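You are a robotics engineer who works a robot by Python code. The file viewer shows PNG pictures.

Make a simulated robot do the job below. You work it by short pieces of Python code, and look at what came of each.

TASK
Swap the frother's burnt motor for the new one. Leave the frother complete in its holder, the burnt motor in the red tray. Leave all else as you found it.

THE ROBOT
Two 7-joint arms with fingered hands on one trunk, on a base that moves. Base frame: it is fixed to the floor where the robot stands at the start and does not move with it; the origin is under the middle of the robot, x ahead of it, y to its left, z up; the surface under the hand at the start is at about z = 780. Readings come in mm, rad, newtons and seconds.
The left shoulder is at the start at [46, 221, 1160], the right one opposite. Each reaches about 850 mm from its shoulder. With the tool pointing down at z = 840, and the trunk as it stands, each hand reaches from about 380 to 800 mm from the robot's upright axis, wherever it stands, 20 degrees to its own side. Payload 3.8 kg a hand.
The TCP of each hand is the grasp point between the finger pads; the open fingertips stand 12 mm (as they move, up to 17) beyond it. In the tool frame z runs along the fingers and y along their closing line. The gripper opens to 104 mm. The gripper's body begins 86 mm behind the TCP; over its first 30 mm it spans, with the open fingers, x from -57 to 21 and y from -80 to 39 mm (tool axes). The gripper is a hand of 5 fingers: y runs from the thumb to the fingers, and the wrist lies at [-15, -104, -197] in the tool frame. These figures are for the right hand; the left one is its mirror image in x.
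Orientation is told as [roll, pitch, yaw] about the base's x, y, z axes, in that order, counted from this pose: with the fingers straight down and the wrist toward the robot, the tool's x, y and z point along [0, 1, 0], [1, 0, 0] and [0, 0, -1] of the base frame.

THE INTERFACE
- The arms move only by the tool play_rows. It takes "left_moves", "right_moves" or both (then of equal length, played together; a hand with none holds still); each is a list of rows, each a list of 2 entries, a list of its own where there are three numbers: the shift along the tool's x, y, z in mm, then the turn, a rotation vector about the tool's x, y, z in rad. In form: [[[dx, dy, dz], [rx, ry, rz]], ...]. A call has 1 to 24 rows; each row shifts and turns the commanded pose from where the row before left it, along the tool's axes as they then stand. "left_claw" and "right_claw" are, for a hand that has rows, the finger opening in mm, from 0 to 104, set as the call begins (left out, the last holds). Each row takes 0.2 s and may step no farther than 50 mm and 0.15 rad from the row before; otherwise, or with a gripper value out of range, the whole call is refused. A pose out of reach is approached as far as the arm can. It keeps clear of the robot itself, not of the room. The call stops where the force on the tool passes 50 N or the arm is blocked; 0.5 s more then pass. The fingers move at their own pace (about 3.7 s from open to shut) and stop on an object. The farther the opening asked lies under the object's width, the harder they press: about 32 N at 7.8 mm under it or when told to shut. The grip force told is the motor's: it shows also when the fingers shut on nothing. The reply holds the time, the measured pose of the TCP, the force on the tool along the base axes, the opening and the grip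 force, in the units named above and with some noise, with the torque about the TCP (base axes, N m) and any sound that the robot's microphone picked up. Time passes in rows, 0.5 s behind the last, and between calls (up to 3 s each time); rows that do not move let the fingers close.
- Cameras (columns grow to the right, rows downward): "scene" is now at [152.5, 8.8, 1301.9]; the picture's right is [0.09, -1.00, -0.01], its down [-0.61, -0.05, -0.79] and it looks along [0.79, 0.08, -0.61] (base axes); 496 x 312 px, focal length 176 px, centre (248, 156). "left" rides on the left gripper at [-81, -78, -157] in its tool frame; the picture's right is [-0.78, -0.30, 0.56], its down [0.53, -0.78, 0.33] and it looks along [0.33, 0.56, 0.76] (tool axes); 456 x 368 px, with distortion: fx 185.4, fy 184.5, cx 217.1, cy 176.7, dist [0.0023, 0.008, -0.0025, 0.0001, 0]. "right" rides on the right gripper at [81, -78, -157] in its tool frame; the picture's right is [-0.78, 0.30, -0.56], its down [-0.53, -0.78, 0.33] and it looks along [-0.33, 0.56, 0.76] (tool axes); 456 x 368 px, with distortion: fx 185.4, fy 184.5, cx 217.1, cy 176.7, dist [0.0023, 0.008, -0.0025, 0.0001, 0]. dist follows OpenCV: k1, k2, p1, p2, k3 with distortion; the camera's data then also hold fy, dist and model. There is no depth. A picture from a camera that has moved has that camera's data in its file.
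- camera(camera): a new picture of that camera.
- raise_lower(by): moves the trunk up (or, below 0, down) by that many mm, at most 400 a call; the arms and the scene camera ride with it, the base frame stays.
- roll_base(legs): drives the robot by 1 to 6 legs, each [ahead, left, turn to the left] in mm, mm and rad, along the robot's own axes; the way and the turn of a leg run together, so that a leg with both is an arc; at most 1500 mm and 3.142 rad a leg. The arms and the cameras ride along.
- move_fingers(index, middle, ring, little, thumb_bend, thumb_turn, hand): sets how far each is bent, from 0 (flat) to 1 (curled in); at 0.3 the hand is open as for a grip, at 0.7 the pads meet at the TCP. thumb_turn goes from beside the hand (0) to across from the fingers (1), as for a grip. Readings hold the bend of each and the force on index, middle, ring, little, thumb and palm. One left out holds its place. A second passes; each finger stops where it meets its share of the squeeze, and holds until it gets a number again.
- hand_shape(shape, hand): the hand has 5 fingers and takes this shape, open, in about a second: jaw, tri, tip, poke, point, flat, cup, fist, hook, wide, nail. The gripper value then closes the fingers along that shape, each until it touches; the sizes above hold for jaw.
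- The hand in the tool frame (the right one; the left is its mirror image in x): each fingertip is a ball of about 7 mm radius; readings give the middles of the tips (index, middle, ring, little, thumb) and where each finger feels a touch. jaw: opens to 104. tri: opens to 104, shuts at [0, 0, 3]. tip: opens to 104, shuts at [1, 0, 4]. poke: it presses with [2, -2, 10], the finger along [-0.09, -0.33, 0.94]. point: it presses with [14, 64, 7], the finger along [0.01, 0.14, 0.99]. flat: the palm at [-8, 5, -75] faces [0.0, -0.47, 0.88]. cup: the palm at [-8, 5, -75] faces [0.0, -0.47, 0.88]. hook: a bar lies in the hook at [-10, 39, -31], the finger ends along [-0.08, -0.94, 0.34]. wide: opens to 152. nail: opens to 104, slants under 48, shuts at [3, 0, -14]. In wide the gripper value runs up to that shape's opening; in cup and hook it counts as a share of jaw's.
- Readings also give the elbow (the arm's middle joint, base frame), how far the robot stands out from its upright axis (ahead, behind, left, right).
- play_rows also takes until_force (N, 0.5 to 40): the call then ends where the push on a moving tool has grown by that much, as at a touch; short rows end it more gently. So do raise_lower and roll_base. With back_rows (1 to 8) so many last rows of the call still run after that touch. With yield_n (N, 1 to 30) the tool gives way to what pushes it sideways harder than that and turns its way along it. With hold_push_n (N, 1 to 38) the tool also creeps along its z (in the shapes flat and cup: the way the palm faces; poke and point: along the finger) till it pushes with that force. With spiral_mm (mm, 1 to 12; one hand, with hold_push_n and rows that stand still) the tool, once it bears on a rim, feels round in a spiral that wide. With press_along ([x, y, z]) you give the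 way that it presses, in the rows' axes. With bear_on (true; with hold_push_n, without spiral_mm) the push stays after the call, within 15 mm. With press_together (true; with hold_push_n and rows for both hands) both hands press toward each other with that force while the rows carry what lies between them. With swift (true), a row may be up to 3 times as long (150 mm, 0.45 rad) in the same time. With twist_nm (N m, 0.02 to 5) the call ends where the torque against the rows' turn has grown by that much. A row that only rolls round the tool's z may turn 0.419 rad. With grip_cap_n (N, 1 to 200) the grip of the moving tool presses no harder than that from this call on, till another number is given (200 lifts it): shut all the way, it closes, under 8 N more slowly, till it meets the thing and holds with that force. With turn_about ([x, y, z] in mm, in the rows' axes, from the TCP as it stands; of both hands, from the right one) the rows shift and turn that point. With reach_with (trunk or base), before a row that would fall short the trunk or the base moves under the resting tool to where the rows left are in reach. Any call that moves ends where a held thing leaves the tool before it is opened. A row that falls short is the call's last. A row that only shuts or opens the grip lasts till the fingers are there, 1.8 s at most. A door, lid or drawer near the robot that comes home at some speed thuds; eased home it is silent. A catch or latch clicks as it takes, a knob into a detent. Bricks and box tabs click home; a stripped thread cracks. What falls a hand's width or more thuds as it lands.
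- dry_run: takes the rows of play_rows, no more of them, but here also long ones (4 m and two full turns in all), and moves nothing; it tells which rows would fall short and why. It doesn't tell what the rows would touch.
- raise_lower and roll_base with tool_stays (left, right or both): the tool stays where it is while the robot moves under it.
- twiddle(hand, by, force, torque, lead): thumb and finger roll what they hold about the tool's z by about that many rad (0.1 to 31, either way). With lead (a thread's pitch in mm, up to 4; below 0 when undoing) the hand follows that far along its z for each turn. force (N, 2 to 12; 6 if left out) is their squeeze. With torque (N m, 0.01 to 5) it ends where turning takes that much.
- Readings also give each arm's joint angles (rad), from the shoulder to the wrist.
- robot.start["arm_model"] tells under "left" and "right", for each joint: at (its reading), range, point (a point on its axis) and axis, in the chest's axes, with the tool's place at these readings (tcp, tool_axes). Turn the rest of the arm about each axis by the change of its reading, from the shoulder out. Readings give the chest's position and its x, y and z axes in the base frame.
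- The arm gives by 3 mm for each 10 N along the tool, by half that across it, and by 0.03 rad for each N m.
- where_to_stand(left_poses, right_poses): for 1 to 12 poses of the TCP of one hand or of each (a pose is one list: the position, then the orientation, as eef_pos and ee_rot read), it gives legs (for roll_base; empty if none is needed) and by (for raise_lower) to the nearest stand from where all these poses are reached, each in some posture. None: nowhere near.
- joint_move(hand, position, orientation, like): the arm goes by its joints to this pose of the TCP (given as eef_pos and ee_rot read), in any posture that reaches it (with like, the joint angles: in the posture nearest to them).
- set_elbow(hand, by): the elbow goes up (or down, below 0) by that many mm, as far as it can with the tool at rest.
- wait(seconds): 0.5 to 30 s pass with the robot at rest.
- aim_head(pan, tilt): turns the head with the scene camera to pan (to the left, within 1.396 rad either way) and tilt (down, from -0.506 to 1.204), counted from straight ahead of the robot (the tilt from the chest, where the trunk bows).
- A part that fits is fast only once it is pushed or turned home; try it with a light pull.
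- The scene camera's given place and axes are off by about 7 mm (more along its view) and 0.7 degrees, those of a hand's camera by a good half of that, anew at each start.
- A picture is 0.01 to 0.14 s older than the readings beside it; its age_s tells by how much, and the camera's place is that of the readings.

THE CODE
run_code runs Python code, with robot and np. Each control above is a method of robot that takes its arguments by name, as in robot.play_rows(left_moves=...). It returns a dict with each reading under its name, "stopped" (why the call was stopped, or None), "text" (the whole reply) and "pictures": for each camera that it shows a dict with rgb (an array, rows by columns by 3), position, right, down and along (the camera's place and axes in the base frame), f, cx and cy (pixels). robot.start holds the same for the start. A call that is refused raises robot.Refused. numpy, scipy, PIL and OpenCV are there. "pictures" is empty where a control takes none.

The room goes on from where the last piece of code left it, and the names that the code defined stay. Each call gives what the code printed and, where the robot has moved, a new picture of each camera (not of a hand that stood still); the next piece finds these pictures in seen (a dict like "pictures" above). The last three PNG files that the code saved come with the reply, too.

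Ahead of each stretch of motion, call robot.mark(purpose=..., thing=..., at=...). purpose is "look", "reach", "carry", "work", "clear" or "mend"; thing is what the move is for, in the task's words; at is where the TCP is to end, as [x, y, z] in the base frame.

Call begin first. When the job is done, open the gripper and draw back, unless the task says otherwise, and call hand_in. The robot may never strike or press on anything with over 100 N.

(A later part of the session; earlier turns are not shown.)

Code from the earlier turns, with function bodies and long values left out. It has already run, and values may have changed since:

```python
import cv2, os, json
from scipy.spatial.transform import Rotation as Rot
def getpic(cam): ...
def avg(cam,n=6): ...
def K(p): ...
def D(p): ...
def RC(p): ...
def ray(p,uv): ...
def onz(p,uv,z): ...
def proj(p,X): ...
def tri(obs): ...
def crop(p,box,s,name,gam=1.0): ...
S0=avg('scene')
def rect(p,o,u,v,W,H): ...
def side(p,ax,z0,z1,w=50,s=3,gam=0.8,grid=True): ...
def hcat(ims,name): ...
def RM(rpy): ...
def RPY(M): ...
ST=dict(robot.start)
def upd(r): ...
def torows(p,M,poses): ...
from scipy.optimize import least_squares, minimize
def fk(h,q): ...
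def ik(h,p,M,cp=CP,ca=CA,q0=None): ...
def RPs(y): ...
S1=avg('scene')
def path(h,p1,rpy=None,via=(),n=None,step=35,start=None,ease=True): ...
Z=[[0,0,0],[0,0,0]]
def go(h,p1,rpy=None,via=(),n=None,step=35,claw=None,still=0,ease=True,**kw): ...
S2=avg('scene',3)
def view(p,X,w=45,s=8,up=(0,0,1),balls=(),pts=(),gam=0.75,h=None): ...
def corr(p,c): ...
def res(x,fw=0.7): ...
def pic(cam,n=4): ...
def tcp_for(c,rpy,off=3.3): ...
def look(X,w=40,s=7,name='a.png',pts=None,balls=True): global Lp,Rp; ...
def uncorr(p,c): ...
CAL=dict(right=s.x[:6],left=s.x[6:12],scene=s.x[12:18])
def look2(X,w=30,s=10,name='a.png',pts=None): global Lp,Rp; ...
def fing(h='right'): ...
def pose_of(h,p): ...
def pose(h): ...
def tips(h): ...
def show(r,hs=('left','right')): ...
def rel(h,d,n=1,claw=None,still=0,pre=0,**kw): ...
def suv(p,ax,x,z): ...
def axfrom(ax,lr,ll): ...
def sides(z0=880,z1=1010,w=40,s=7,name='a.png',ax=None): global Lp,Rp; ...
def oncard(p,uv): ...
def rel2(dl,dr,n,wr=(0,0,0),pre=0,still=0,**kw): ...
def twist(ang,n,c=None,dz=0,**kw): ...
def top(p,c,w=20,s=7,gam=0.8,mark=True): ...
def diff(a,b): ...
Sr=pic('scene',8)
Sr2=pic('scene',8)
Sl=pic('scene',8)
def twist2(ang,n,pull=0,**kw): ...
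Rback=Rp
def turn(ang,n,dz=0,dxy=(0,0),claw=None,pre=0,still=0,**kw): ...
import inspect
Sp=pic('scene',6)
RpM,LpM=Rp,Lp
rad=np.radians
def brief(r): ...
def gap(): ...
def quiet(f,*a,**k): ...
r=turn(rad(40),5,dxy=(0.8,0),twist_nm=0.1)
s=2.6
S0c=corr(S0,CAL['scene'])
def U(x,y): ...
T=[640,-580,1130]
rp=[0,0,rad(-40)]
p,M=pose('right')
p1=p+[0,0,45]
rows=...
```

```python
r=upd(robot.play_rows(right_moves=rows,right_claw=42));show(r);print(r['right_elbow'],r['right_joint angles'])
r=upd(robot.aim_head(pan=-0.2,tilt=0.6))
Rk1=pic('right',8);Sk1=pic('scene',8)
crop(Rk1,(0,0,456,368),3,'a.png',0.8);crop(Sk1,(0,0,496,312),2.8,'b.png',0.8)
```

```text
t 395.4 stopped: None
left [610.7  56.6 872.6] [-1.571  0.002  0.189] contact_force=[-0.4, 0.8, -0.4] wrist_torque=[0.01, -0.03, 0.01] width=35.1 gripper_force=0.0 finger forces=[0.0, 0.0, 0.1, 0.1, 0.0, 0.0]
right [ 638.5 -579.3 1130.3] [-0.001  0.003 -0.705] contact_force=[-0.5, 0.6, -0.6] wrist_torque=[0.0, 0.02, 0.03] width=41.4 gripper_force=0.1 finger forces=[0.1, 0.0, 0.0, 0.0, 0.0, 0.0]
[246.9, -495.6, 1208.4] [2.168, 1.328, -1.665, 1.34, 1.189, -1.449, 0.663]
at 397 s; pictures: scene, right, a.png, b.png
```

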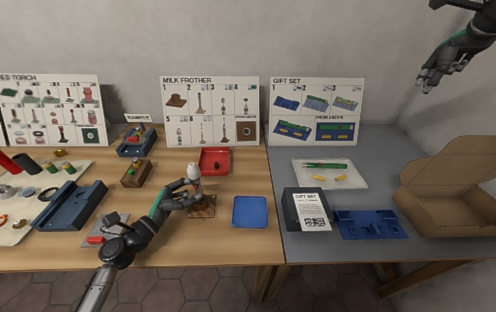

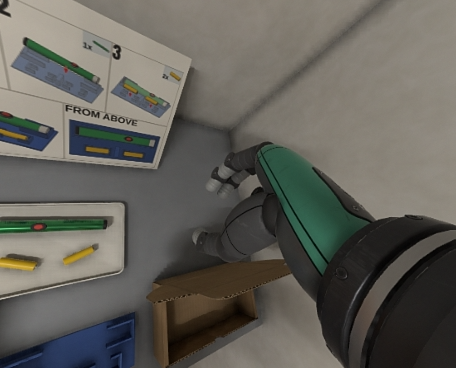

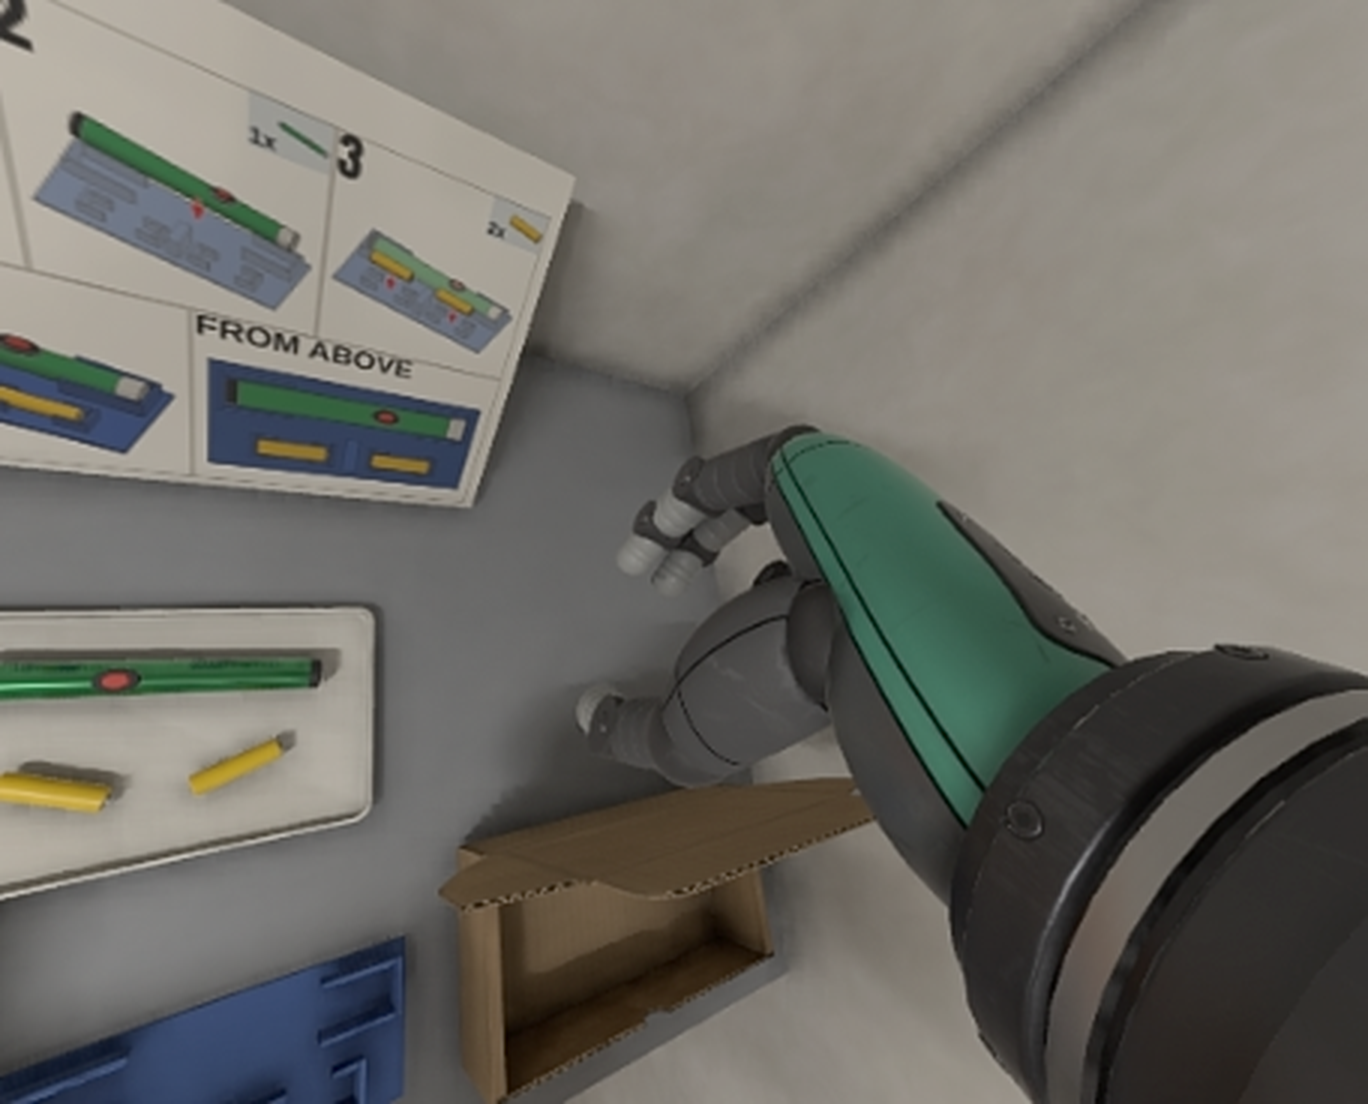

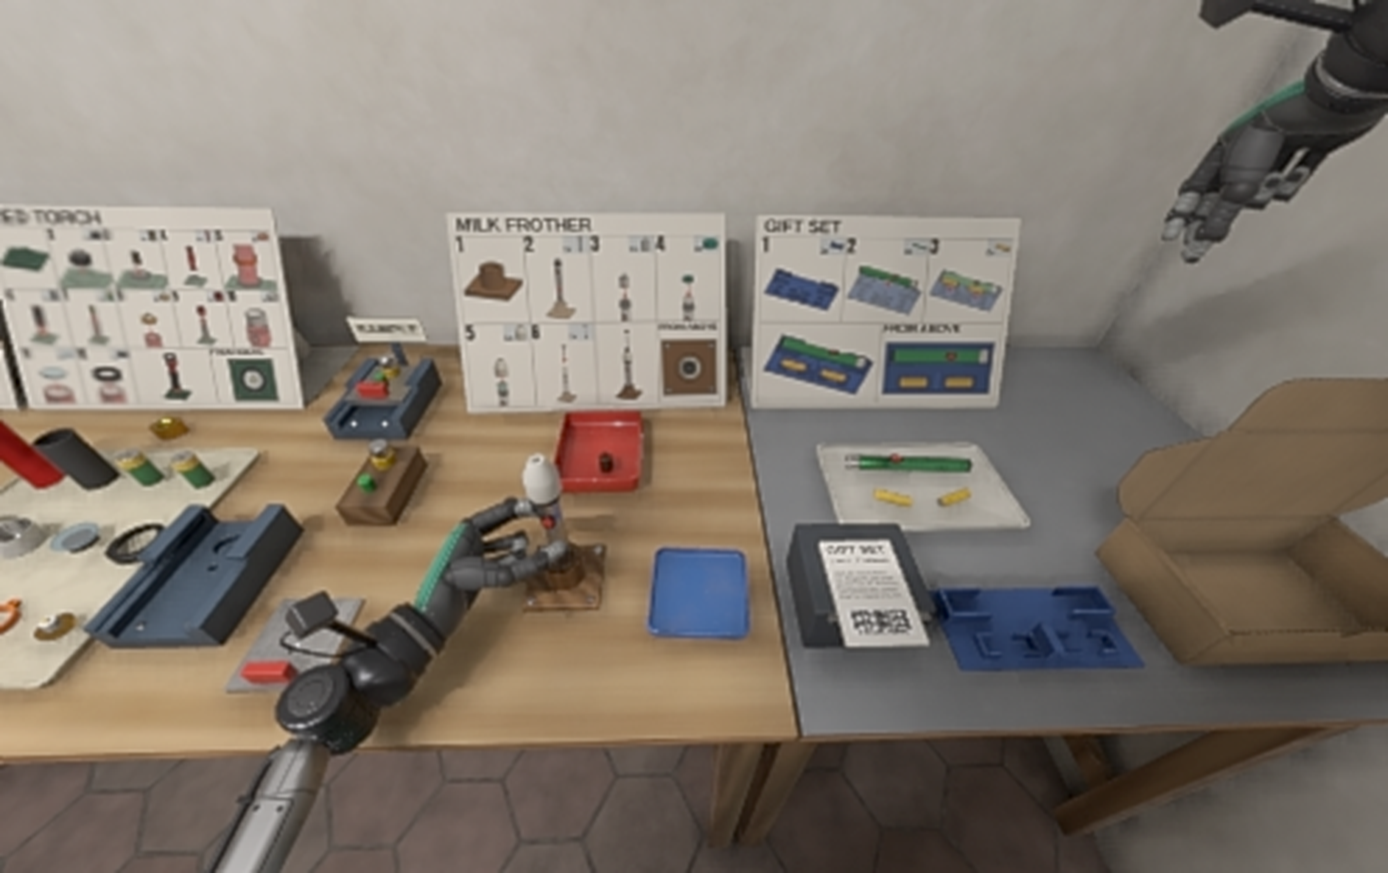

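```python
def stretch(p,box,s,name,lo=20,hi=130):
    q=dict(p);q['rgb']=np.clip((p['rgb'].astype(float)-lo)*255/(hi-lo),0,255).astype(np.uint8);return crop(q,box,s,name)
r=upd(robot.aim_head(pan=-0.15,tilt=1.2))
Sk2=pic('scene',16)
stretch(Sk2,(0,0,496,312),3,'a.png')
stretch(Rback,(0,0,456,368),3,'b.png')
```

```text
at 398 s; pictures: scene, a.png, b.png
```

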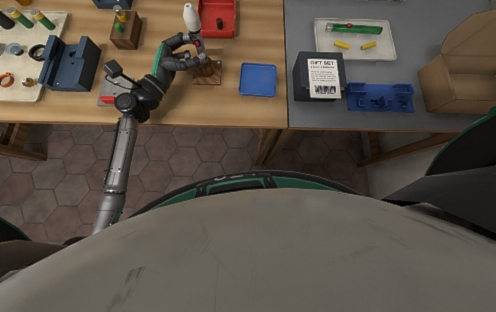

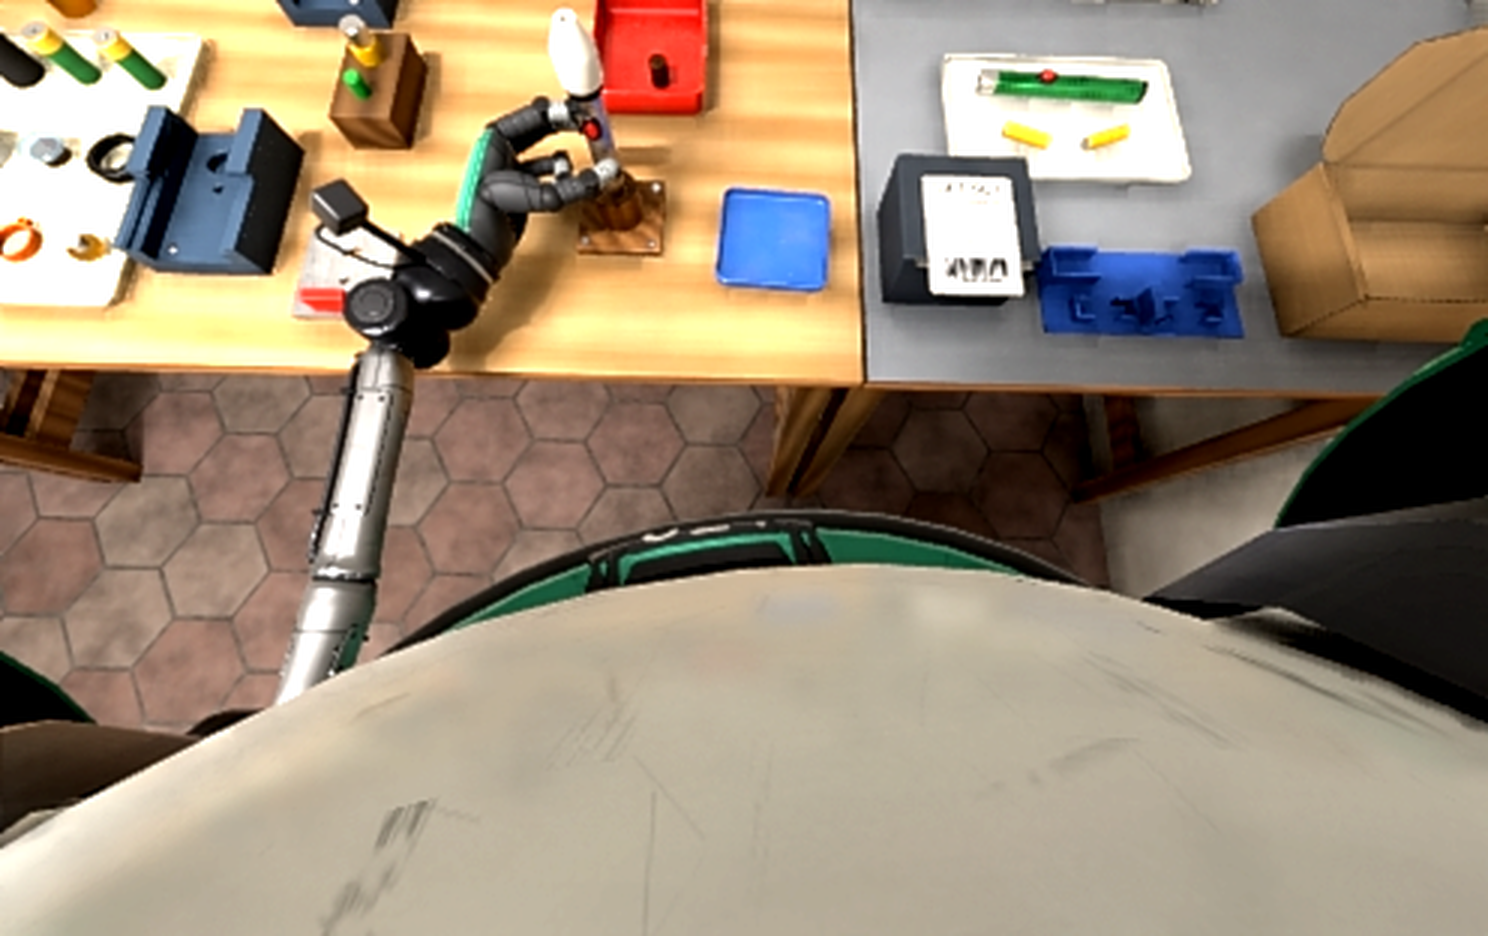

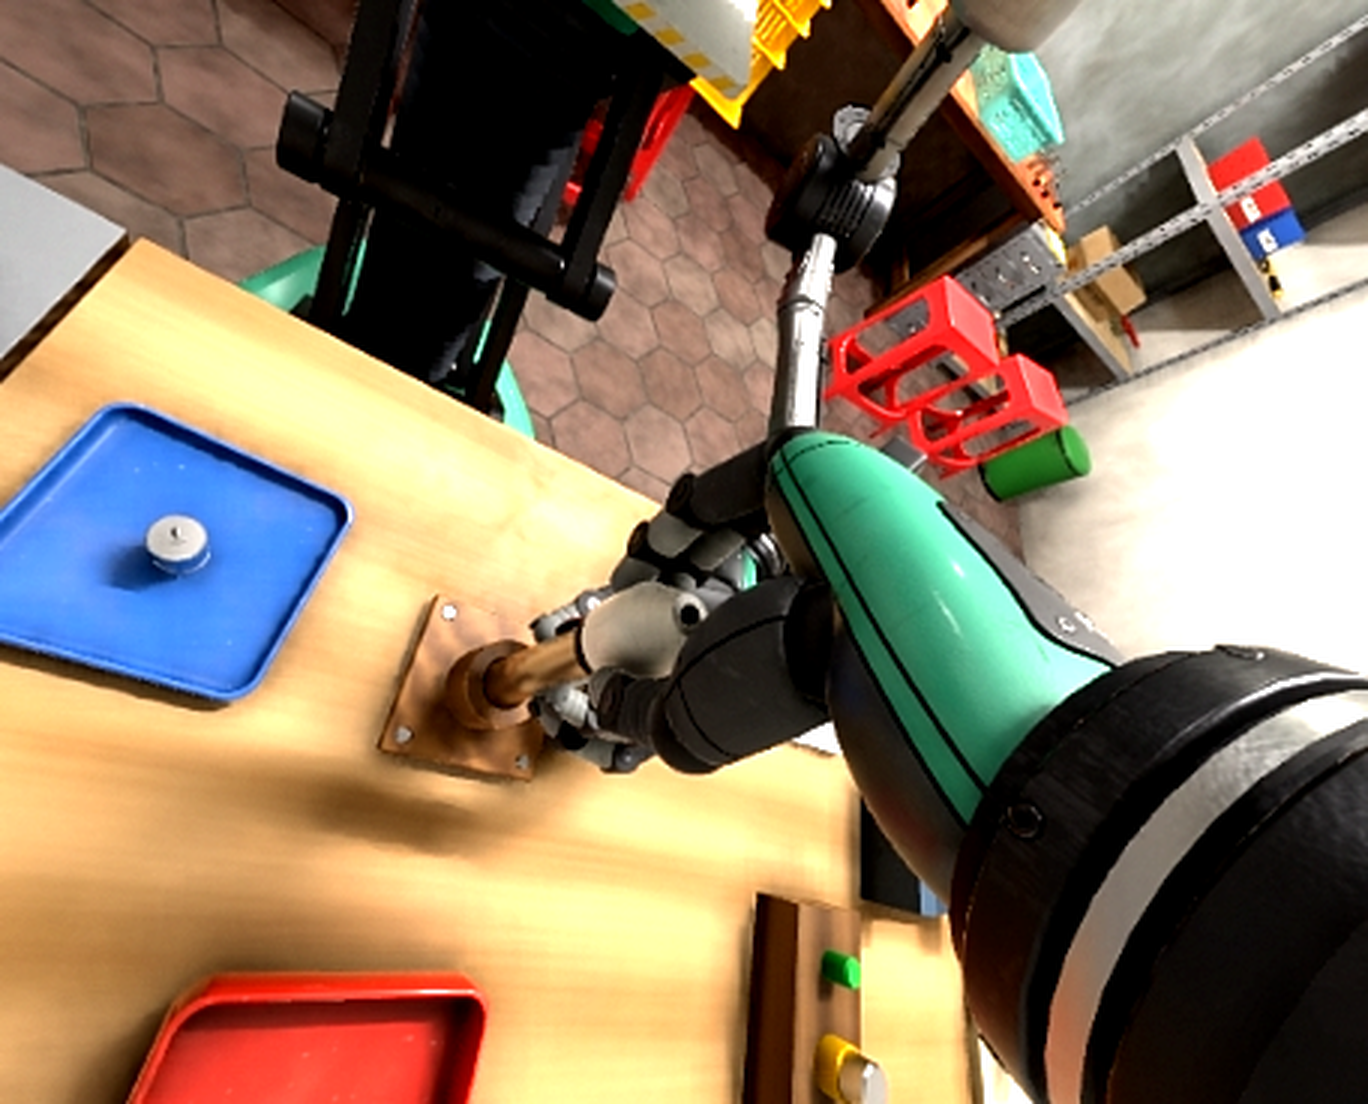

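```python
def chest():return np.array(ST['chest position']),np.array(ST['chest axes']).T
def trace(h,rows,start=None,q=None,pr=True):
    p,M=start or pose(h);q=np.array(ST[h+'_joint angles']) if q is None else q;cp,ca=chest();sg=1 if h=='right' else -1
    for d,w in rows:
        p=p+M@np.array(d);M=M@Rot.from_rotvec(w).as_matrix()
        q,e,pts=ik(h,p,M,cp,ca,q)
        if pr:print(p.round(0),'err',round(e,1),'elb',pts[3].round(0),'wr',pts[5].round(0),'cam',(p+M@[sg*81,-78,-157]).round(0),q.round(1))
    return (p,M),q
T=[200,-560,620];rp=[0,-0.35,rad(15)]
rows=path('right',T,rp,via=[[560,-440,1100],[250,-500,1000],[200,-560,850]],n=22)
_=trace('right',rows);print(robot.dry_run(right_moves=rows)['text'])
print(max(np.linalg.norm(x[0]) for x in rows),max(np.linalg.norm(x[1]) for x in rows))
```

```text
[ 630. -566. 1128.] err 0.0 elb [ 241. -501. 1183.] wr [ 538. -511. 1324.] cam [ 619. -453. 1284.] [ 1.8  1.4 -1.2  1.4  1.1 -1.5  0.7]
[ 615. -550. 1122.] err 0.0 elb [ 222. -507. 1177.] wr [ 519. -497. 1317.] cam [ 599. -437. 1278.] [ 1.7  1.4 -1.2  1.6  1.1 -1.5  0.7]
[ 594. -534. 1114.] err 0.0 elb [ 195. -512. 1173.] wr [ 494. -485. 1308.] cam [ 573. -422. 1270.] [ 1.5  1.5 -1.   1.7  1.2 -1.5  0.7]
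[ 568. -521. 1104.] err 0.0 elb [ 148. -510. 1210.] wr [ 464. -475. 1296.] cam [ 540. -409. 1259.] [ 0.9  1.8 -0.5  1.9  1.3 -1.3  0.8]
[ 538. -511. 1091.] err 0.0 elb [ 106. -503. 1226.] wr [ 428. -468. 1282.] cam [ 502. -400. 1245.] [ 1.1  1.9 -0.7  2.   1.4 -1.2  0.8]
[ 504. -504. 1077.] err 0.0 elb [  68. -498. 1206.] wr [ 390. -466. 1265.] cam [ 461. -394. 1229.] [ 1.4  2.  -1.   2.1  1.4 -1.2  0.7]
[ 469. -500. 1059.] err 0.0 elb [  27. -484. 1182.] wr [ 349. -467. 1245.] cam [ 418. -392. 1211.] [ 1.6  2.1 -1.2  2.2  1.4 -1.1  0.7]
[ 433. -499. 1040.] err 0.0 elb [ -14. -460. 1155.] wr [ 308. -472. 1223.] cam [ 373. -393. 1190.] [ 1.8  2.3 -1.4  2.3  1.4 -1.1  0.5]
[ 396. -501. 1017.] err 0.0 elb [ -53. -426. 1136.] wr [ 266. -479. 1198.] cam [ 328. -398. 1165.] [ 1.8  2.5 -1.5  2.4  1.4 -1.   0.3]
[ 361. -505.  992.] err 12.4 elb [ -70. -405. 1125.] wr [ 242. -495. 1177.] cam [ 284. -405. 1138.] [ 1.9  2.6 -1.6  2.4  1.5 -1.   0.1]
[ 327. -511.  964.] err 35.8 elb [ -69. -405. 1208.] wr [ 231. -525. 1147.] cam [ 242. -415. 1108.] [ 1.5  2.6 -1.6  2.3  1.8 -0.7 -0.2]
[ 296. -518.  933.] err 37.4 elb [ -31. -405. 1296.] wr [ 187. -548. 1095.] cam [ 203. -426. 1075.] [ 1.1  2.6 -1.7  2.2  2.9 -0.4 -1.3]
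[ 270. -526.  899.] err 33.4 elb [ -47. -404. 1272.] wr [ 156. -560. 1064.] cam [ 169. -439. 1038.] [ 1.2  2.6 -1.8  2.1  2.9 -0.4 -1.4]
[ 248. -534.  863.] err 27.3 elb [ -61. -403. 1243.] wr [ 126. -571. 1030.] cam [ 139. -452. 1000.] [ 1.3  2.6 -2.   2.   2.9 -0.5 -1.6]
[ 231. -541.  826.] err 19.7 elb [ -71. -401. 1210.] wr [  99. -579.  992.] cam [ 116. -464.  961.] [ 1.4  2.6 -2.1  1.9  2.9 -0.6 -1.8]
[ 218. -547.  789.] err 11.4 elb [ -77. -399. 1176.] wr [  76. -585.  952.] cam [  97. -476.  921.] [ 1.6  2.6 -2.2  1.8  2.9 -0.7 -1.9]
[ 210. -552.  753.] err 3.1 elb [ -78. -398. 1143.] wr [  59. -589.  912.] cam [  84. -486.  883.] [ 1.7  2.6 -2.3  1.7  2.9 -0.7 -2. ]
[ 205. -556.  719.] err 0.0 elb [ -73. -396. 1107.] wr [  50. -595.  875.] cam [  74. -495.  847.] [ 1.8  2.6 -2.4  1.6  2.8 -0.8 -2.1]
[ 202. -558.  688.] err 0.0 elb [ -63. -395. 1073.] wr [  46. -603.  842.] cam [  67. -502.  814.] [ 2.   2.6 -2.5  1.4  2.7 -0.9 -2.1]
[ 201. -559.  661.] err 0.0 elb [ -50. -394. 1044.] wr [  45. -609.  813.] cam [  62. -507.  785.] [ 2.1  2.6 -2.5  1.3  2.7 -1.  -2.1]
[ 200. -560.  638.] err 0.0 elb [ -35. -394. 1021.] wr [  44. -614.  789.] cam [  58. -511.  760.] [ 2.2  2.6 -2.6  1.1  2.6 -1.  -2.2]
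[ 200. -560.  620.] err 3.2 elb [ -17. -393. 1000.] wr [  45. -622.  771.] cam [  56. -515.  741.] [ 2.3  2.6 -2.6  1.   2.5 -1.1 -2.2]
every row is in reach
right fingertips at the last pose, as now bent (base frame): [[224.0, -543.0, 624.0], [228.0, -559.0, 624.0], [182.0, -589.0, 668.0], [181.0, -601.0, 674.0], [174.0, -565.0, 605.0]]
44.27907755893001 0.05910722434889167
at 398 s; pictures: scene
```

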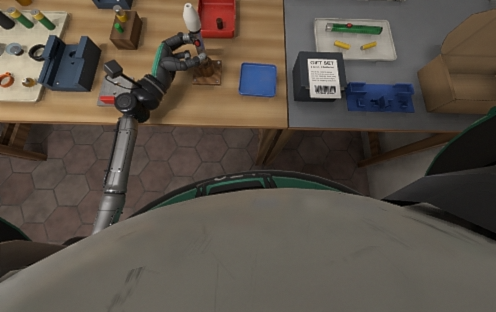

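```python
a=crop(Sk1,(85,65,175,155),7,'a.png',0.7);b=crop(Sk1,(235,65,295,155),7,'a.png',0.6);c=crop(RpM,(190,0,300,90),7,'a.png',0.6)
hcat([a,b,c],'a.png')
uv=proj(Sl,[[1050,470,800],[1000,200,800]]);print(uv)
u,v=uv[0].astype(int);d=crop(Sl,(u-50,max(0,v-50),u+90,v+60),6,'b.png',0.6)
u,v=proj(LpM,[[1000,-260,800]])[0].astype(int);e=crop(LpM,(u-30,v-60,u+60,v+30),7,'b.png',0.6)
hcat([d,e],'b.png')
```

```text
[[306.966  77.561]
 [356.898 100.119]]
at 398 s; pictures: a.png, b.png
```

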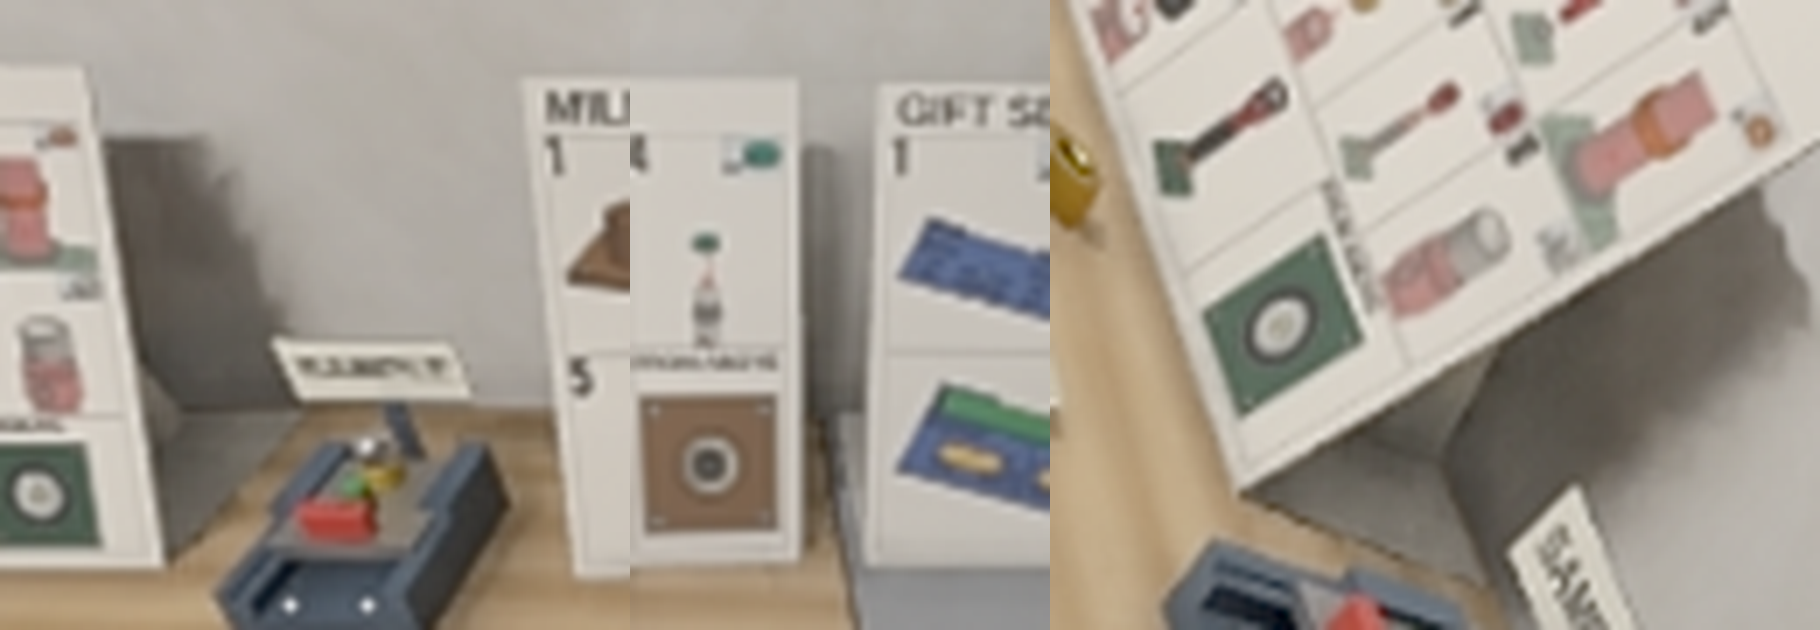

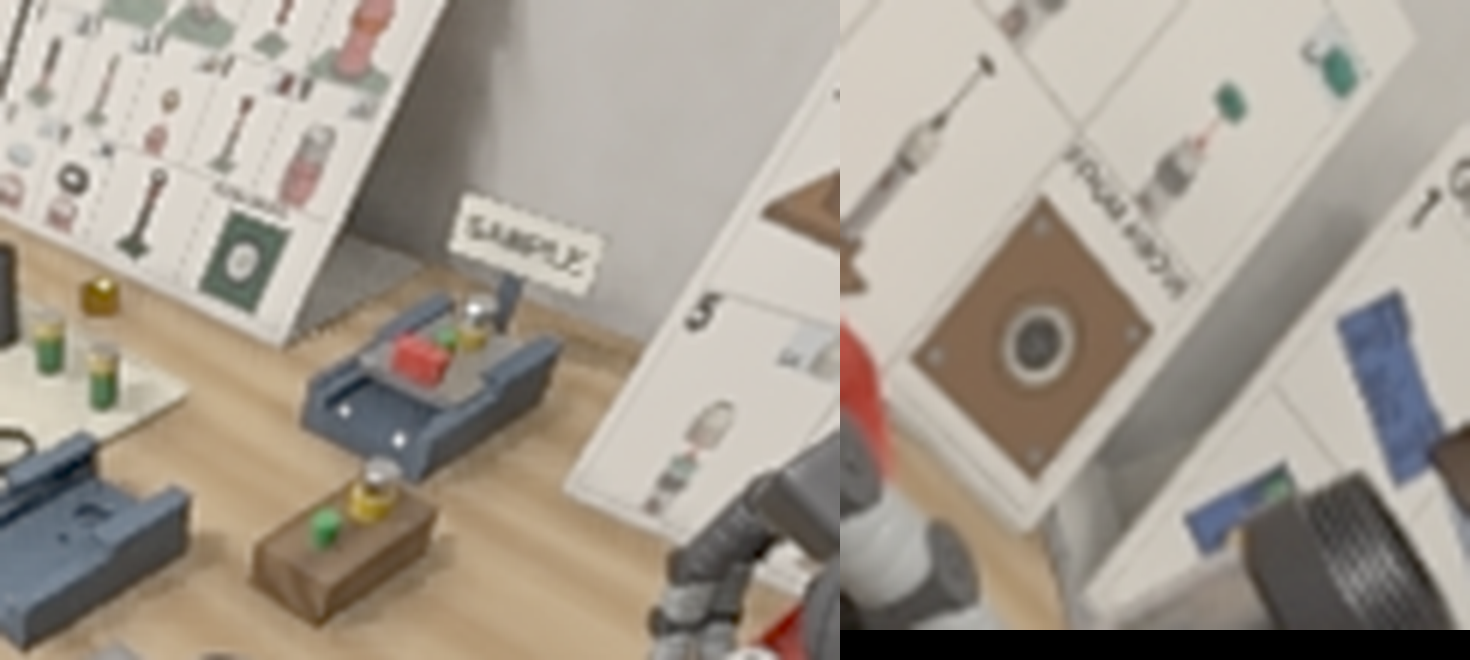

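```python
o,d1=ray(Rback,(288/3,128/3));_,d2_=ray(Rback,(603/3,295/3))
s_=least_squares(lambda t:(o+d1*t[0])-(o+d2_*t[1])*[1,-1,1],[500,500]);print(o,o+d1*s_.x[0],o+d2_*s_.x[1])
for uv in [(745,95),(610,0),(335,245),(480,380),(355,0)]:
    o,d=ray(Rback,(uv[0]/3,uv[1]/3));print(uv,[np.round(o+d*t) for t in (400,500,600,700,800,900)])
print('base front',[np.round(onz(Sr,U(665,778),z)) for z in (100,200,300)])
print(robot.start.keys());print(robot.start['text'])
```

```text
[ 640.938  -52.808 1109.062] [ 245.41  -125.725  744.346] [244.569 125.71  745.254]
(745, 95) [array([297.,  93., 967.]), array([210., 130., 932.]), array([124., 166., 896.]), array([ 38., 203., 861.]), array([-48., 239., 825.]), array([-134.,  275.,  790.])]
(610, 0) [array([279.,  14., 951.]), array([189.,  30., 912.]), array([ 99.,  47., 873.]), array([  8.,  64., 833.]), array([-82.,  80., 794.]), array([-173.,   97.,  754.])]
(335, 245) [array([379., -75., 808.]), array([313., -81., 733.]), array([247., -87., 657.]), array([182., -93., 582.]), array([116., -98., 507.]), array([  51., -104.,  432.])]
(480, 380) [array([415.,  21., 788.]), array([358.,  39., 707.]), array([301.,  57., 627.]), array([245.,  76., 546.]), array([188.,  94., 466.]), array([132., 112., 386.])]
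(355, 0) [array([308., -91., 891.]), array([ 224., -101.,  837.]), array([ 141., -110.,  782.]), array([  58., -120.,  728.]), array([ -26., -129.,  673.]), array([-109., -139.,  619.])]
base front [array([ 267., -289.,  100.]), array([ 265., -271.,  200.]), array([ 263., -252.,  300.])]
dict_keys(['stopped', 'text', 'time_s', 'left_eef_pos', 'left_ee_rot', 'left_contact_force', 'left_wrist_torque', 'left_width', 'left_gripper_force', 'left_shape', 'left_bend', 'left_finger forces', 'left_fingertips', 'left_joint angles', 'left_elbow', 'right_eef_pos', 'right_ee_rot', 'right_contact_force', 'right_wrist_torque', 'right_width', 'right_gripper_force', 'right_shape', 'right_bend', 'right_finger forces', 'right_fingertips', 'right_joint angles', 'right_elbow', 'trunk travel left (down, up)', 'robot x, y, heading', 'stands out', 'chest position', 'chest axes', 'head pan, tilt', 'pictures', 'arm_model'])
time_s: 0.0
left_eef_pos: [485.1, 208.9, 1157.1]
left_ee_rot: [0.0, 0.004, -0.001]
left_contact_force: [0.0, 0.0, 0.0]
left_wrist_torque: [-0.04, -0.03, 0.02]
left_width: 103.7
left_gripper_force: 0.0
left_shape: jaw
left_bend: [0.3, 0.3, 0.3, 0.3, 0.3, 0.97]
left_finger forces: [0.1, 0.0, 0.1, 0.1, 0.0, 0.0]
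left_fingertips: [[-6.4, 57.8, 3.4], [11.4, 59.4, 4.5], [28.6, 59.5, -0.3], [43.3, 57.1, -19.2], [1.1, -59.0, 2.7]]
left_joint angles: [1.363, 0.763, -0.525, 1.995, 1.03, -2.011, 0.747]
left_elbow: [263.9, 413.7, 1111.5]
right_eef_pos: [471.2, -195.6, 1062.5]
right_ee_rot: [0.0, 0.001, 0.002]
right_contact_force: [0.0, -0.1, -0.2]
right_wrist_torque: [0.04, 0.03, -0.03]
right_width: 103.8
right_gripper_force: 0.1
right_shape: jaw
right_bend: [0.3, 0.3, 0.3, 0.3, 0.3, 0.97]
right_finger forces: [0.0, 0.1, 0.1, 0.0, 0.0, 0.0]
right_fingertips: [[5.6, 58.5, 3.1], [-10.6, 58.6, 4.4], [-28.5, 58.6, -0.8], [-43.3, 57.5, -19.1], [-0.1, -58.5, 1.4]]
right_joint angles: [0.932, 0.648, -0.346, 2.204, 0.744, -2.007, 0.688]
right_elbow: [239.4, -389.9, 1013.4]
trunk travel left (down, up): [-237.0, 219.0]
robot x, y, heading: [-2.8, -2.9, 0.001]
stands out: [561.0, 316.0, 492.0, 465.0]
chest position: [7.4, 0.3, 1165.9]
chest axes: [[0.9919, 0.0, -0.1271], [0.0, 1.0, 0.0], [0.1271, 0.0, 0.9919]]
head pan, tilt: [0.091, 0.534]
at 398 s; pictures: none, as the robot has not moved
```

```python
eu=np.array([0.983,-0.182,0]);eu/=np.linalg.norm(eu);ev=np.array([-eu[1],eu[0],0]);ez=np.array([0,0,1.])
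W=lambda u,v,z:u*eu+v*ev+z*ez
nC=0.857*eu-0.515*ez;sd=lambda X:(X-W(913,0,780))@nC
from matplotlib.path import Path as MP
```

```text
Traceback (most recent call last):
  File "code132", line 4, in <module>
    from matplotlib.path import Path as MP
ModuleNotFoundError: No module named 'matplotlib'
at 398 s; pictures: none, as the robot has not moved
```

```python
hm=np.zeros((368,456),np.uint8);cv2.fillPoly(hm,[np.array([(203,180),(228,150),(270,140),(310,160),(375,218),(456,215),(456,368),(340,368),(315,300),(280,245),(232,263),(190,240),(215,215)])],1)
uu,vv=np.meshgrid(np.arange(935,1096,16.),np.arange(-505,376,12.));PG=np.array([W(u,v,785) for u,v in zip(uu.ravel(),vv.ravel())]);PV=vv.ravel()
CR=np.array([[-0.78,0.30,-0.56],[-0.53,-0.78,0.33],[-0.33,0.56,0.76]]).T;CL=np.array([[-0.78,-0.30,0.56],[0.53,-0.78,0.33],[0.33,0.56,0.76]]).T
def los(c):
    s0=sd(c);s1=sd(PG);t=s0/(s0-s1);cv_=c@ev;vx=cv_+t*(PV-cv_)
    ok=((vx>-89)&(vx<-46))|(vx<-508)|(vx>377)|(s0>0)
    for g in(165,-298): ok&=~((vx-g)*(PV-g)<0) if s0<0 else ~((cv_-g)*(PV-g)<0)
    return ok
def vis(h,p,M):
    sg=1 if h=='right' else -1;c=p+M@[sg*81,-78,-157];q=(PG-c)@(M@(CR if sg>0 else CL))
    x=217+185*q[:,0]/q[:,2];y=177+185*q[:,1]/q[:,2];ok=(q[:,2]>0)&(x>3)&(x<452)&(y>3)&(y<364)
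    xm=x if sg>0 else 434-x
    ok&=hm[np.clip(y,0,367).astype(int),np.clip(xm,0,455).astype(int)]==0
    return ok&los(c)
HP=np.array([[0,28,4,10],[0,-28,4,10],[10,55,-50,14],[-45,45,-55,14],[0,-50,-45,16],[-15,-30,-100,45],[81,-78,-157,32],[-15,-104,-197,50]],float)
def clear(h,p,M):
    P=p+(HP[:,:3]*[1 if h=='right' else -1,1,1])@M.T
    return min((-sd(P)-HP[:,3]).min(),(P[:,2]-HP[:,3]-815).min())
cp,ca=chest();sh=cp+ca@[39.7,-221.1,0];rng=np.random.default_rng(0)
q0=np.array(ST['right_joint angles']);t0,R0_,pts0=fk('right',q0);w6=R0_.T@(pts0[5]-t0);print(w6,np.linalg.norm(pts0[3]-pts0[1]),np.linalg.norm(pts0[5]-pts0[3]))
cand=[]
for i in range(60000):
    rp=[rng.uniform(-1.2,1.2),rng.uniform(-1.4,0.8),rng.uniform(-1.8,1.5)];M=RM(rp)
    c=W(rng.uniform(740,940),rng.uniform(-260,130),rng.uniform(850,1100));p=c-M@[81,-78,-157]
    if np.linalg.norm(p+M@w6-sh)>610 or clear('right',p,M)<20:continue
    v=vis('right',p,M)
    if v.sum()>8:cand.append((v,p,rp,c))
cand.sort(key=lambda a:-a[0].sum());print(len(cand),len(PG))
for v,p,rp,c in cand[:10]:print(v.sum(),PV[v].min(),PV[v].max(),p.round(),np.round(rp,2),np.round([c@eu,c@ev,c[2]]),round(sd(c)))
```

```text
[ -14.988 -104.395 -197.255] 293.541941216023 329.33999996062425
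3068 814
62 -217.0 -61.0 [ 903. -236.  922.] [-0.89 -1.1   0.37] [783.  45. 869.] -157
62 -181.0 -61.0 [ 874. -311.  887.] [-0.25 -0.54 -0.6 ] [841.  15. 960.] -155
62 -121.0 -49.0 [ 815. -292.  880.] [ 0.07  0.07 -1.07] [ 866.  -43. 1048.] -178
62 -253.0 -61.0 [ 887. -228.  951.] [-1.09 -0.96  0.25] [798.  78. 888.] -154
62 -253.0 -61.0 [ 905. -201.  968.] [-1.02 -0.84  0.25] [797. 101. 919.] -171
62 -253.0 -61.0 [ 877. -221.  914.] [-0.55 -0.87 -0.24] [791. 100. 913.] -174
62 -253.0 -61.0 [ 849. -205.  896.] [ 0.14 -0.97 -0.94] [781. 120. 926.] -189
61 -73.0 35.0 [ 830. -283.  874.] [ 0.32  0.51 -1.41] [ 899. -134. 1065.] -158
61 -193.0 -61.0 [ 859. -314.  931.] [ 0.08 -0.91 -1.04] [839.  27. 969.] -161
61 -121.0 -49.0 [ 841. -216.  895.] [ 0.33  0.42 -1.16] [ 889.  -44. 1087.] -179
at 398 s; pictures: none, as the robot has not moved
```

```python
from scipy.spatial import cKDTree
kd=cKDTree(np.c_[uu.ravel(),vv.ravel()]);H=[];HV=[]
while len(H)<3000:
    c=np.array([1100-abs(rng.normal(0,75)),rng.uniform(-298,165)]);a=rng.uniform(0,np.pi);S_=c+np.linspace(-45,45,7)[:,None]*[np.cos(a),np.sin(a)]
    if S_[:,0].max()<1098 and S_[:,0].min()>925 and S_[:,1].min()>-298 and S_[:,1].max()<165:H.append(kd.query(S_)[1]);HV.append(c[1])
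H=np.array(H);HV=np.array(HV)
def cover(v):return v[H].sum(1)>=1
for rp in ([0,-0.5,-0.6],[0,-0.5,-0.3],[0,-0.8,-0.3],[0,-0.8,-0.6],[0,-0.3,-0.5]):
    M=RM(rp);tot=np.zeros(len(H),bool);out=[]
    for v_ in(-280,-210,-140,-70,0,70,140):
        best=None
        for u in range(740,920,10):
            for z in range(880,1080,10):
                c=W(u,v_,z);p=c-M@[81,-78,-157]
                if np.linalg.norm(p+M@w6-sh)>608 or clear('right',p,M)<25:continue
                if best is None or sd(c)>best[0]:best=(sd(c),p,u,z)
        if best:
            cv_=cover(vis('right',best[1],M));tot|=cv_;out.append((v_,best[2],best[3],round(best[0]),round(cv_.mean(),2)))
    print(rp,tot.mean().round(2),out)
```

```text
[0, -0.5, -0.6] 0.5 [(-280, 820, 990, -188, np.float64(0.0)), (-210, 820, 990, -188, np.float64(0.0)), (-140, 820, 990, -188, np.float64(0.0)), (-70, 820, 990, -188, np.float64(0.31)), (0, 820, 990, -188, np.float64(0.32)), (70, 820, 990, -188, np.float64(0.34)), (140, 790, 970, -203, np.float64(0.02))]
[0, -0.5, -0.3] 0.47 [(-280, 790, 1000, -219, np.float64(0.0)), (-210, 790, 1000, -219, np.float64(0.0)), (-140, 790, 1000, -219, np.float64(0.29)), (-70, 790, 1000, -219, np.float64(0.31)), (0, 790, 1000, -219, np.float64(0.32)), (70, 790, 1000, -219, np.float64(0.19)), (140, 770, 970, -220, np.float64(0.0))]
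[0, -0.8, -0.3] 0.49 [(-280, 780, 960, -207, np.float64(0.0)), (-210, 780, 960, -207, np.float64(0.0)), (-140, 780, 960, -207, np.float64(0.14)), (-70, 780, 960, -207, np.float64(0.31)), (0, 780, 960, -207, np.float64(0.31)), (70, 780, 960, -207, np.float64(0.25)), (140, 760, 930, -208, np.float64(0.18))]
[0, -0.8, -0.6] 0.46 [(-280, 800, 930, -174, np.float64(0.0)), (-210, 800, 930, -174, np.float64(0.0)), (-140, 800, 930, -174, np.float64(0.0)), (-70, 800, 930, -174, np.float64(0.25)), (0, 800, 930, -174, np.float64(0.33)), (70, 800, 930, -174, np.float64(0.34)), (140, 780, 940, -196, np.float64(0.24))]
[0, -0.3, -0.5] 0.42 [(-280, 820, 1010, -198, np.float64(0.0)), (-210, 820, 1010, -198, np.float64(0.0)), (-140, 820, 1010, -198, np.float64(0.16)), (-70, 820, 1010, -198, np.float64(0.31)), (0, 820, 1010, -198, np.float64(0.32)), (70, 820, 1010, -198, np.float64(0.18)), (140, 790, 990, -214, np.float64(0.0))]
at 398 s; pictures: none, as the robot has not moved
```

```python
rp=[0,-0.5,-0.6];M1=RM(rp);T=W(818,-45,992)-M1@[81,-78,-157];print(T,clear('right',T,M1))
robot.mark(purpose='look',thing="frother's whisk",at=T.tolist())
rows=path('right',T,rp,via=[[740,-400,1060]],n=12)
_=trace('right',rows);t=robot.dry_run(right_moves=rows)['text'];print(t)
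assert 'every row' in t
r=upd(robot.play_rows(right_moves=rows,right_claw=25));show(r)
Rk2=pic('right',8);crop(Rk2,(0,0,456,368),3,'a.png',0.65)
```

```text
[ 869.02  -341.171  891.615] 28.737108079558695
[ 649. -564. 1125.] err 0.0 elb [ 256. -496. 1185.] wr [ 556. -505. 1319.] cam [ 639. -449. 1280.] [ 1.8  1.3 -1.3  1.4  1.1 -1.5  0.7]
[ 663. -542. 1114.] err 0.0 elb [ 260. -495. 1181.] wr [ 564. -480. 1305.] cam [ 647. -424. 1267.] [ 1.8  1.3 -1.3  1.4  1.  -1.5  0.8]
[ 680. -515. 1100.] err 0.0 elb [ 267. -492. 1177.] wr [ 575. -449. 1286.] cam [ 659. -394. 1249.] [ 1.7  1.3 -1.3  1.5  1.  -1.4  0.9]
[ 700. -486. 1082.] err 0.0 elb [ 279. -487. 1170.] wr [ 587. -416. 1262.] cam [ 672. -361. 1226.] [ 1.7  1.2 -1.3  1.6  0.9 -1.4  1. ]
[ 723. -458. 1060.] err 0.0 elb [ 295. -479. 1161.] wr [ 602. -383. 1233.] cam [ 688. -328. 1199.] [ 1.6  1.2 -1.3  1.6  0.8 -1.4  1.1]
[ 747. -430. 1036.] err 0.0 elb [ 315. -467. 1147.] wr [ 619. -352. 1201.] cam [ 705. -297. 1169.] [ 1.5  1.1 -1.3  1.6  0.7 -1.3  1.1]
[ 773. -406. 1009.] err 0.0 elb [ 335. -451. 1127.] wr [ 636. -324. 1166.] cam [ 723. -269. 1136.] [ 1.4  1.  -1.2  1.5  0.6 -1.3  1.2]
[ 797. -385.  980.] err 0.0 elb [ 352. -429. 1100.] wr [ 654. -300. 1129.] cam [ 742. -245. 1101.] [ 1.3  0.9 -1.1  1.4  0.4 -1.3  1.2]
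[ 820. -368.  953.] err 0.0 elb [ 365. -402. 1066.] wr [ 670. -280. 1094.] cam [ 759. -226. 1068.] [ 1.2  0.7 -1.   1.3  0.2 -1.2  1.2]
[ 841. -356.  928.] err 0.0 elb [ 375. -374. 1043.] wr [ 685. -266. 1062.] cam [ 774. -211. 1037.] [ 1.1  0.6 -0.9  1.2  0.1 -1.1  1.2]
[ 857. -347.  907.] err 0.0 elb [ 382. -348. 1027.] wr [ 698. -255. 1034.] cam [ 787. -200. 1011.] [ 1.1  0.5 -0.8  1.1 -0.1 -1.1  1.2]
[ 869. -341.  892.] err 0.0 elb [ 387. -327. 1017.] wr [ 707. -248. 1015.] cam [ 796. -193.  992.] [ 1.1  0.4 -0.8  1.  -0.2 -1.   1.2]
every row is in reach
right fingertips at the last pose, as now bent (base frame): [[896.0, -348.0, 900.0], [886.0, -362.0, 900.0], [828.0, -342.0, 935.0], [818.0, -349.0, 941.0], [849.0, -326.0, 874.0]]
t 401.3 stopped: None
left [610.7  56.5 872.7] [-1.571  0.002  0.189] contact_force=[-0.6, -0.2, -1.1] wrist_torque=[-0.02, 0.01, -0.03] width=35.1 gripper_force=0.0 finger forces=[0.1, 0.1, 0.1, 0.1, 0.1, 0.0]
right [ 867.6 -339.5  892.5] [ 0.001 -0.498 -0.599] contact_force=[0.0, 0.5, -0.7] wrist_torque=[0.03, 0.03, 0.0] width=26.8 gripper_force=0.0 finger forces=[0.0, 0.0, 0.0, 0.1, 0.1, 0.1]
at 401 s; pictures: scene, right, a.png
```

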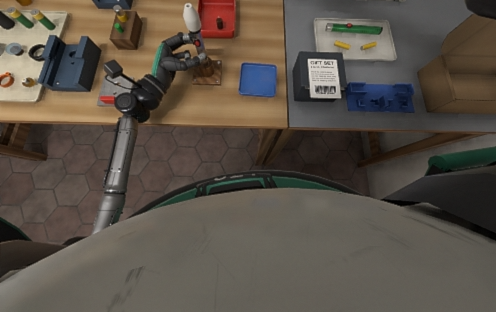

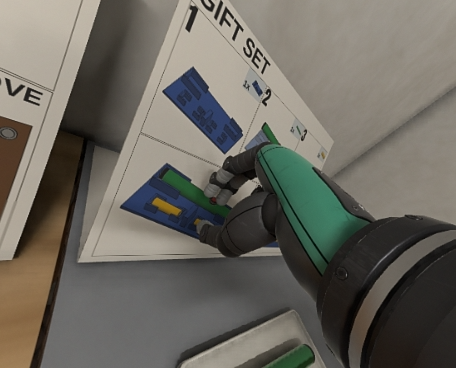

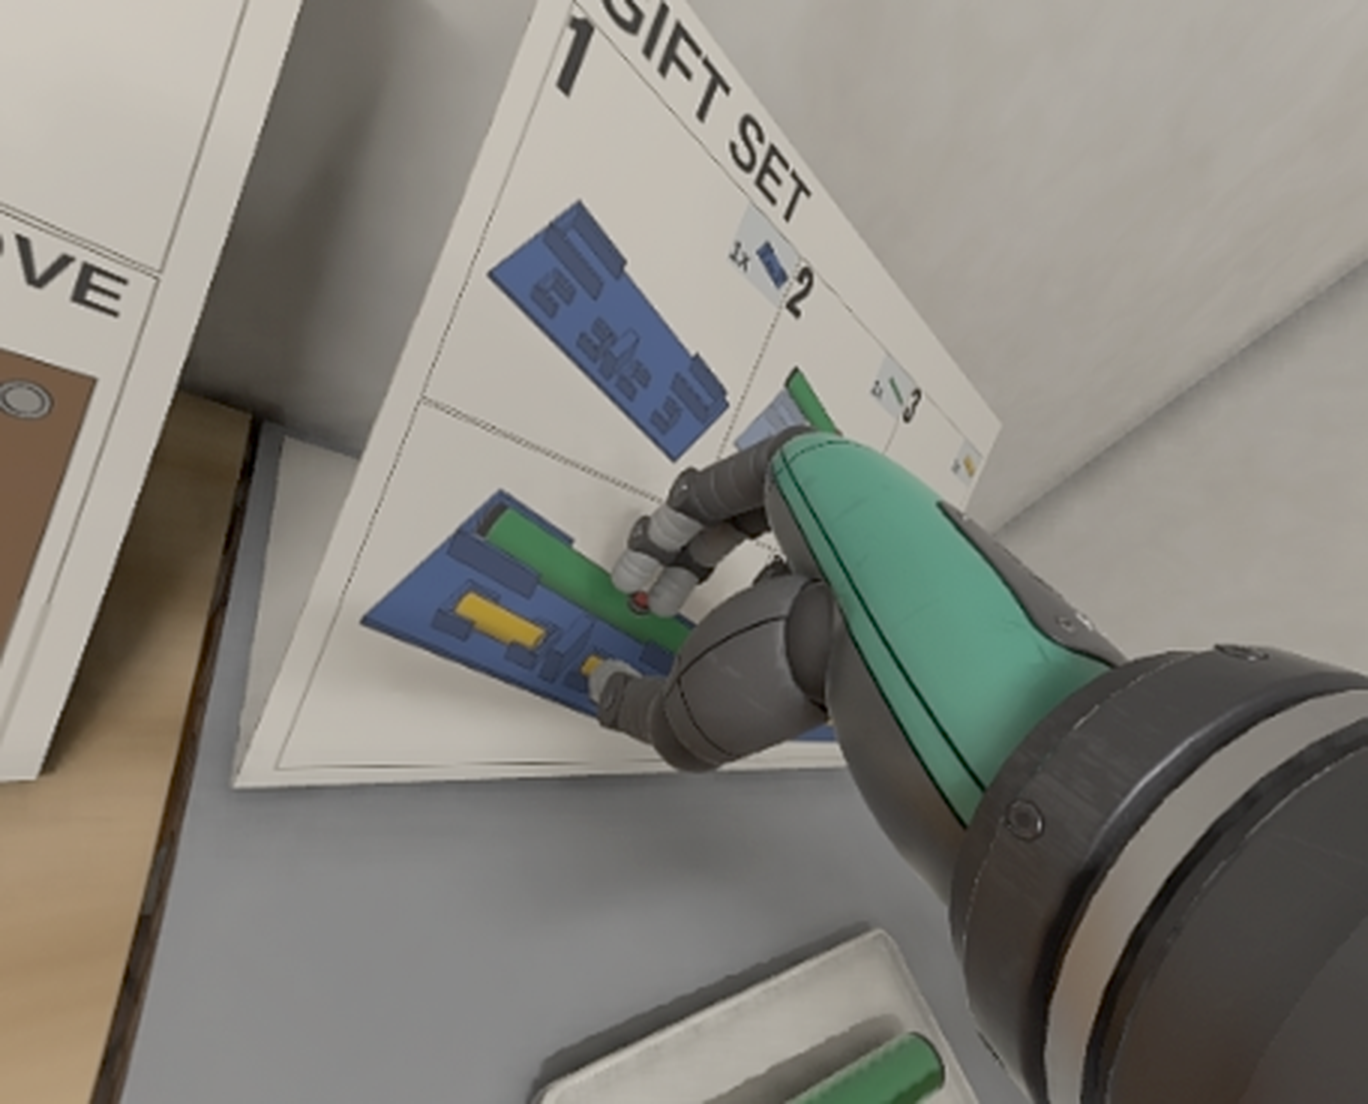

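```python
robot.mark(purpose='look',thing="frother's whisk",at=(T+ev*135).tolist())
r=rel('right',ev*65-eu*2,3);Rk3=pic('right',8);crop(Rk3,(0,0,456,368),3,'a.png',0.65)
r=rel('right',ev*70-eu*8,3);Rk4=pic('right',8);crop(Rk4,(0,0,456,368),3,'b.png',0.65)
```

```text
t 402.2 stopped: None
left [610.8  56.7 872.4] [-1.572  0.002  0.189] contact_force=[0.7, -0.4, 0.5] wrist_torque=[0.03, 0.01, 0.02] width=35.1 gripper_force=0.0 finger forces=[0.0, 0.0, 0.1, 0.1, 0.0, 0.0]
right [ 879.7 -275.4  890.4] [ 0.001 -0.496 -0.6  ] contact_force=[0.3, 0.0, 1.0] wrist_torque=[0.0, -0.04, 0.0] width=26.8 gripper_force=0.0 finger forces=[0.1, 0.1, 0.0, 0.0, 0.0, 0.0]
t 403.5 stopped: None
left [610.8  56.2 872.8] [-1.571  0.002  0.189] contact_force=[0.0, 0.0, -0.3] wrist_torque=[0.0, 0.01, -0.01] width=35.1 gripper_force=0.0 finger forces=[0.0, 0.0, 0.1, 0.0, 0.1, 0.1]
right [ 883.1 -205.6  891.2] [ 0.    -0.499 -0.599] contact_force=[-0.3, 0.6, -0.1] wrist_torque=[0.0, -0.05, 0.04] width=26.8 gripper_force=0.1 finger forces=[0.1, 0.1, 0.0, 0.1, 0.1, 0.0]
at 403 s; pictures: scene, right, a.png, b.png
```

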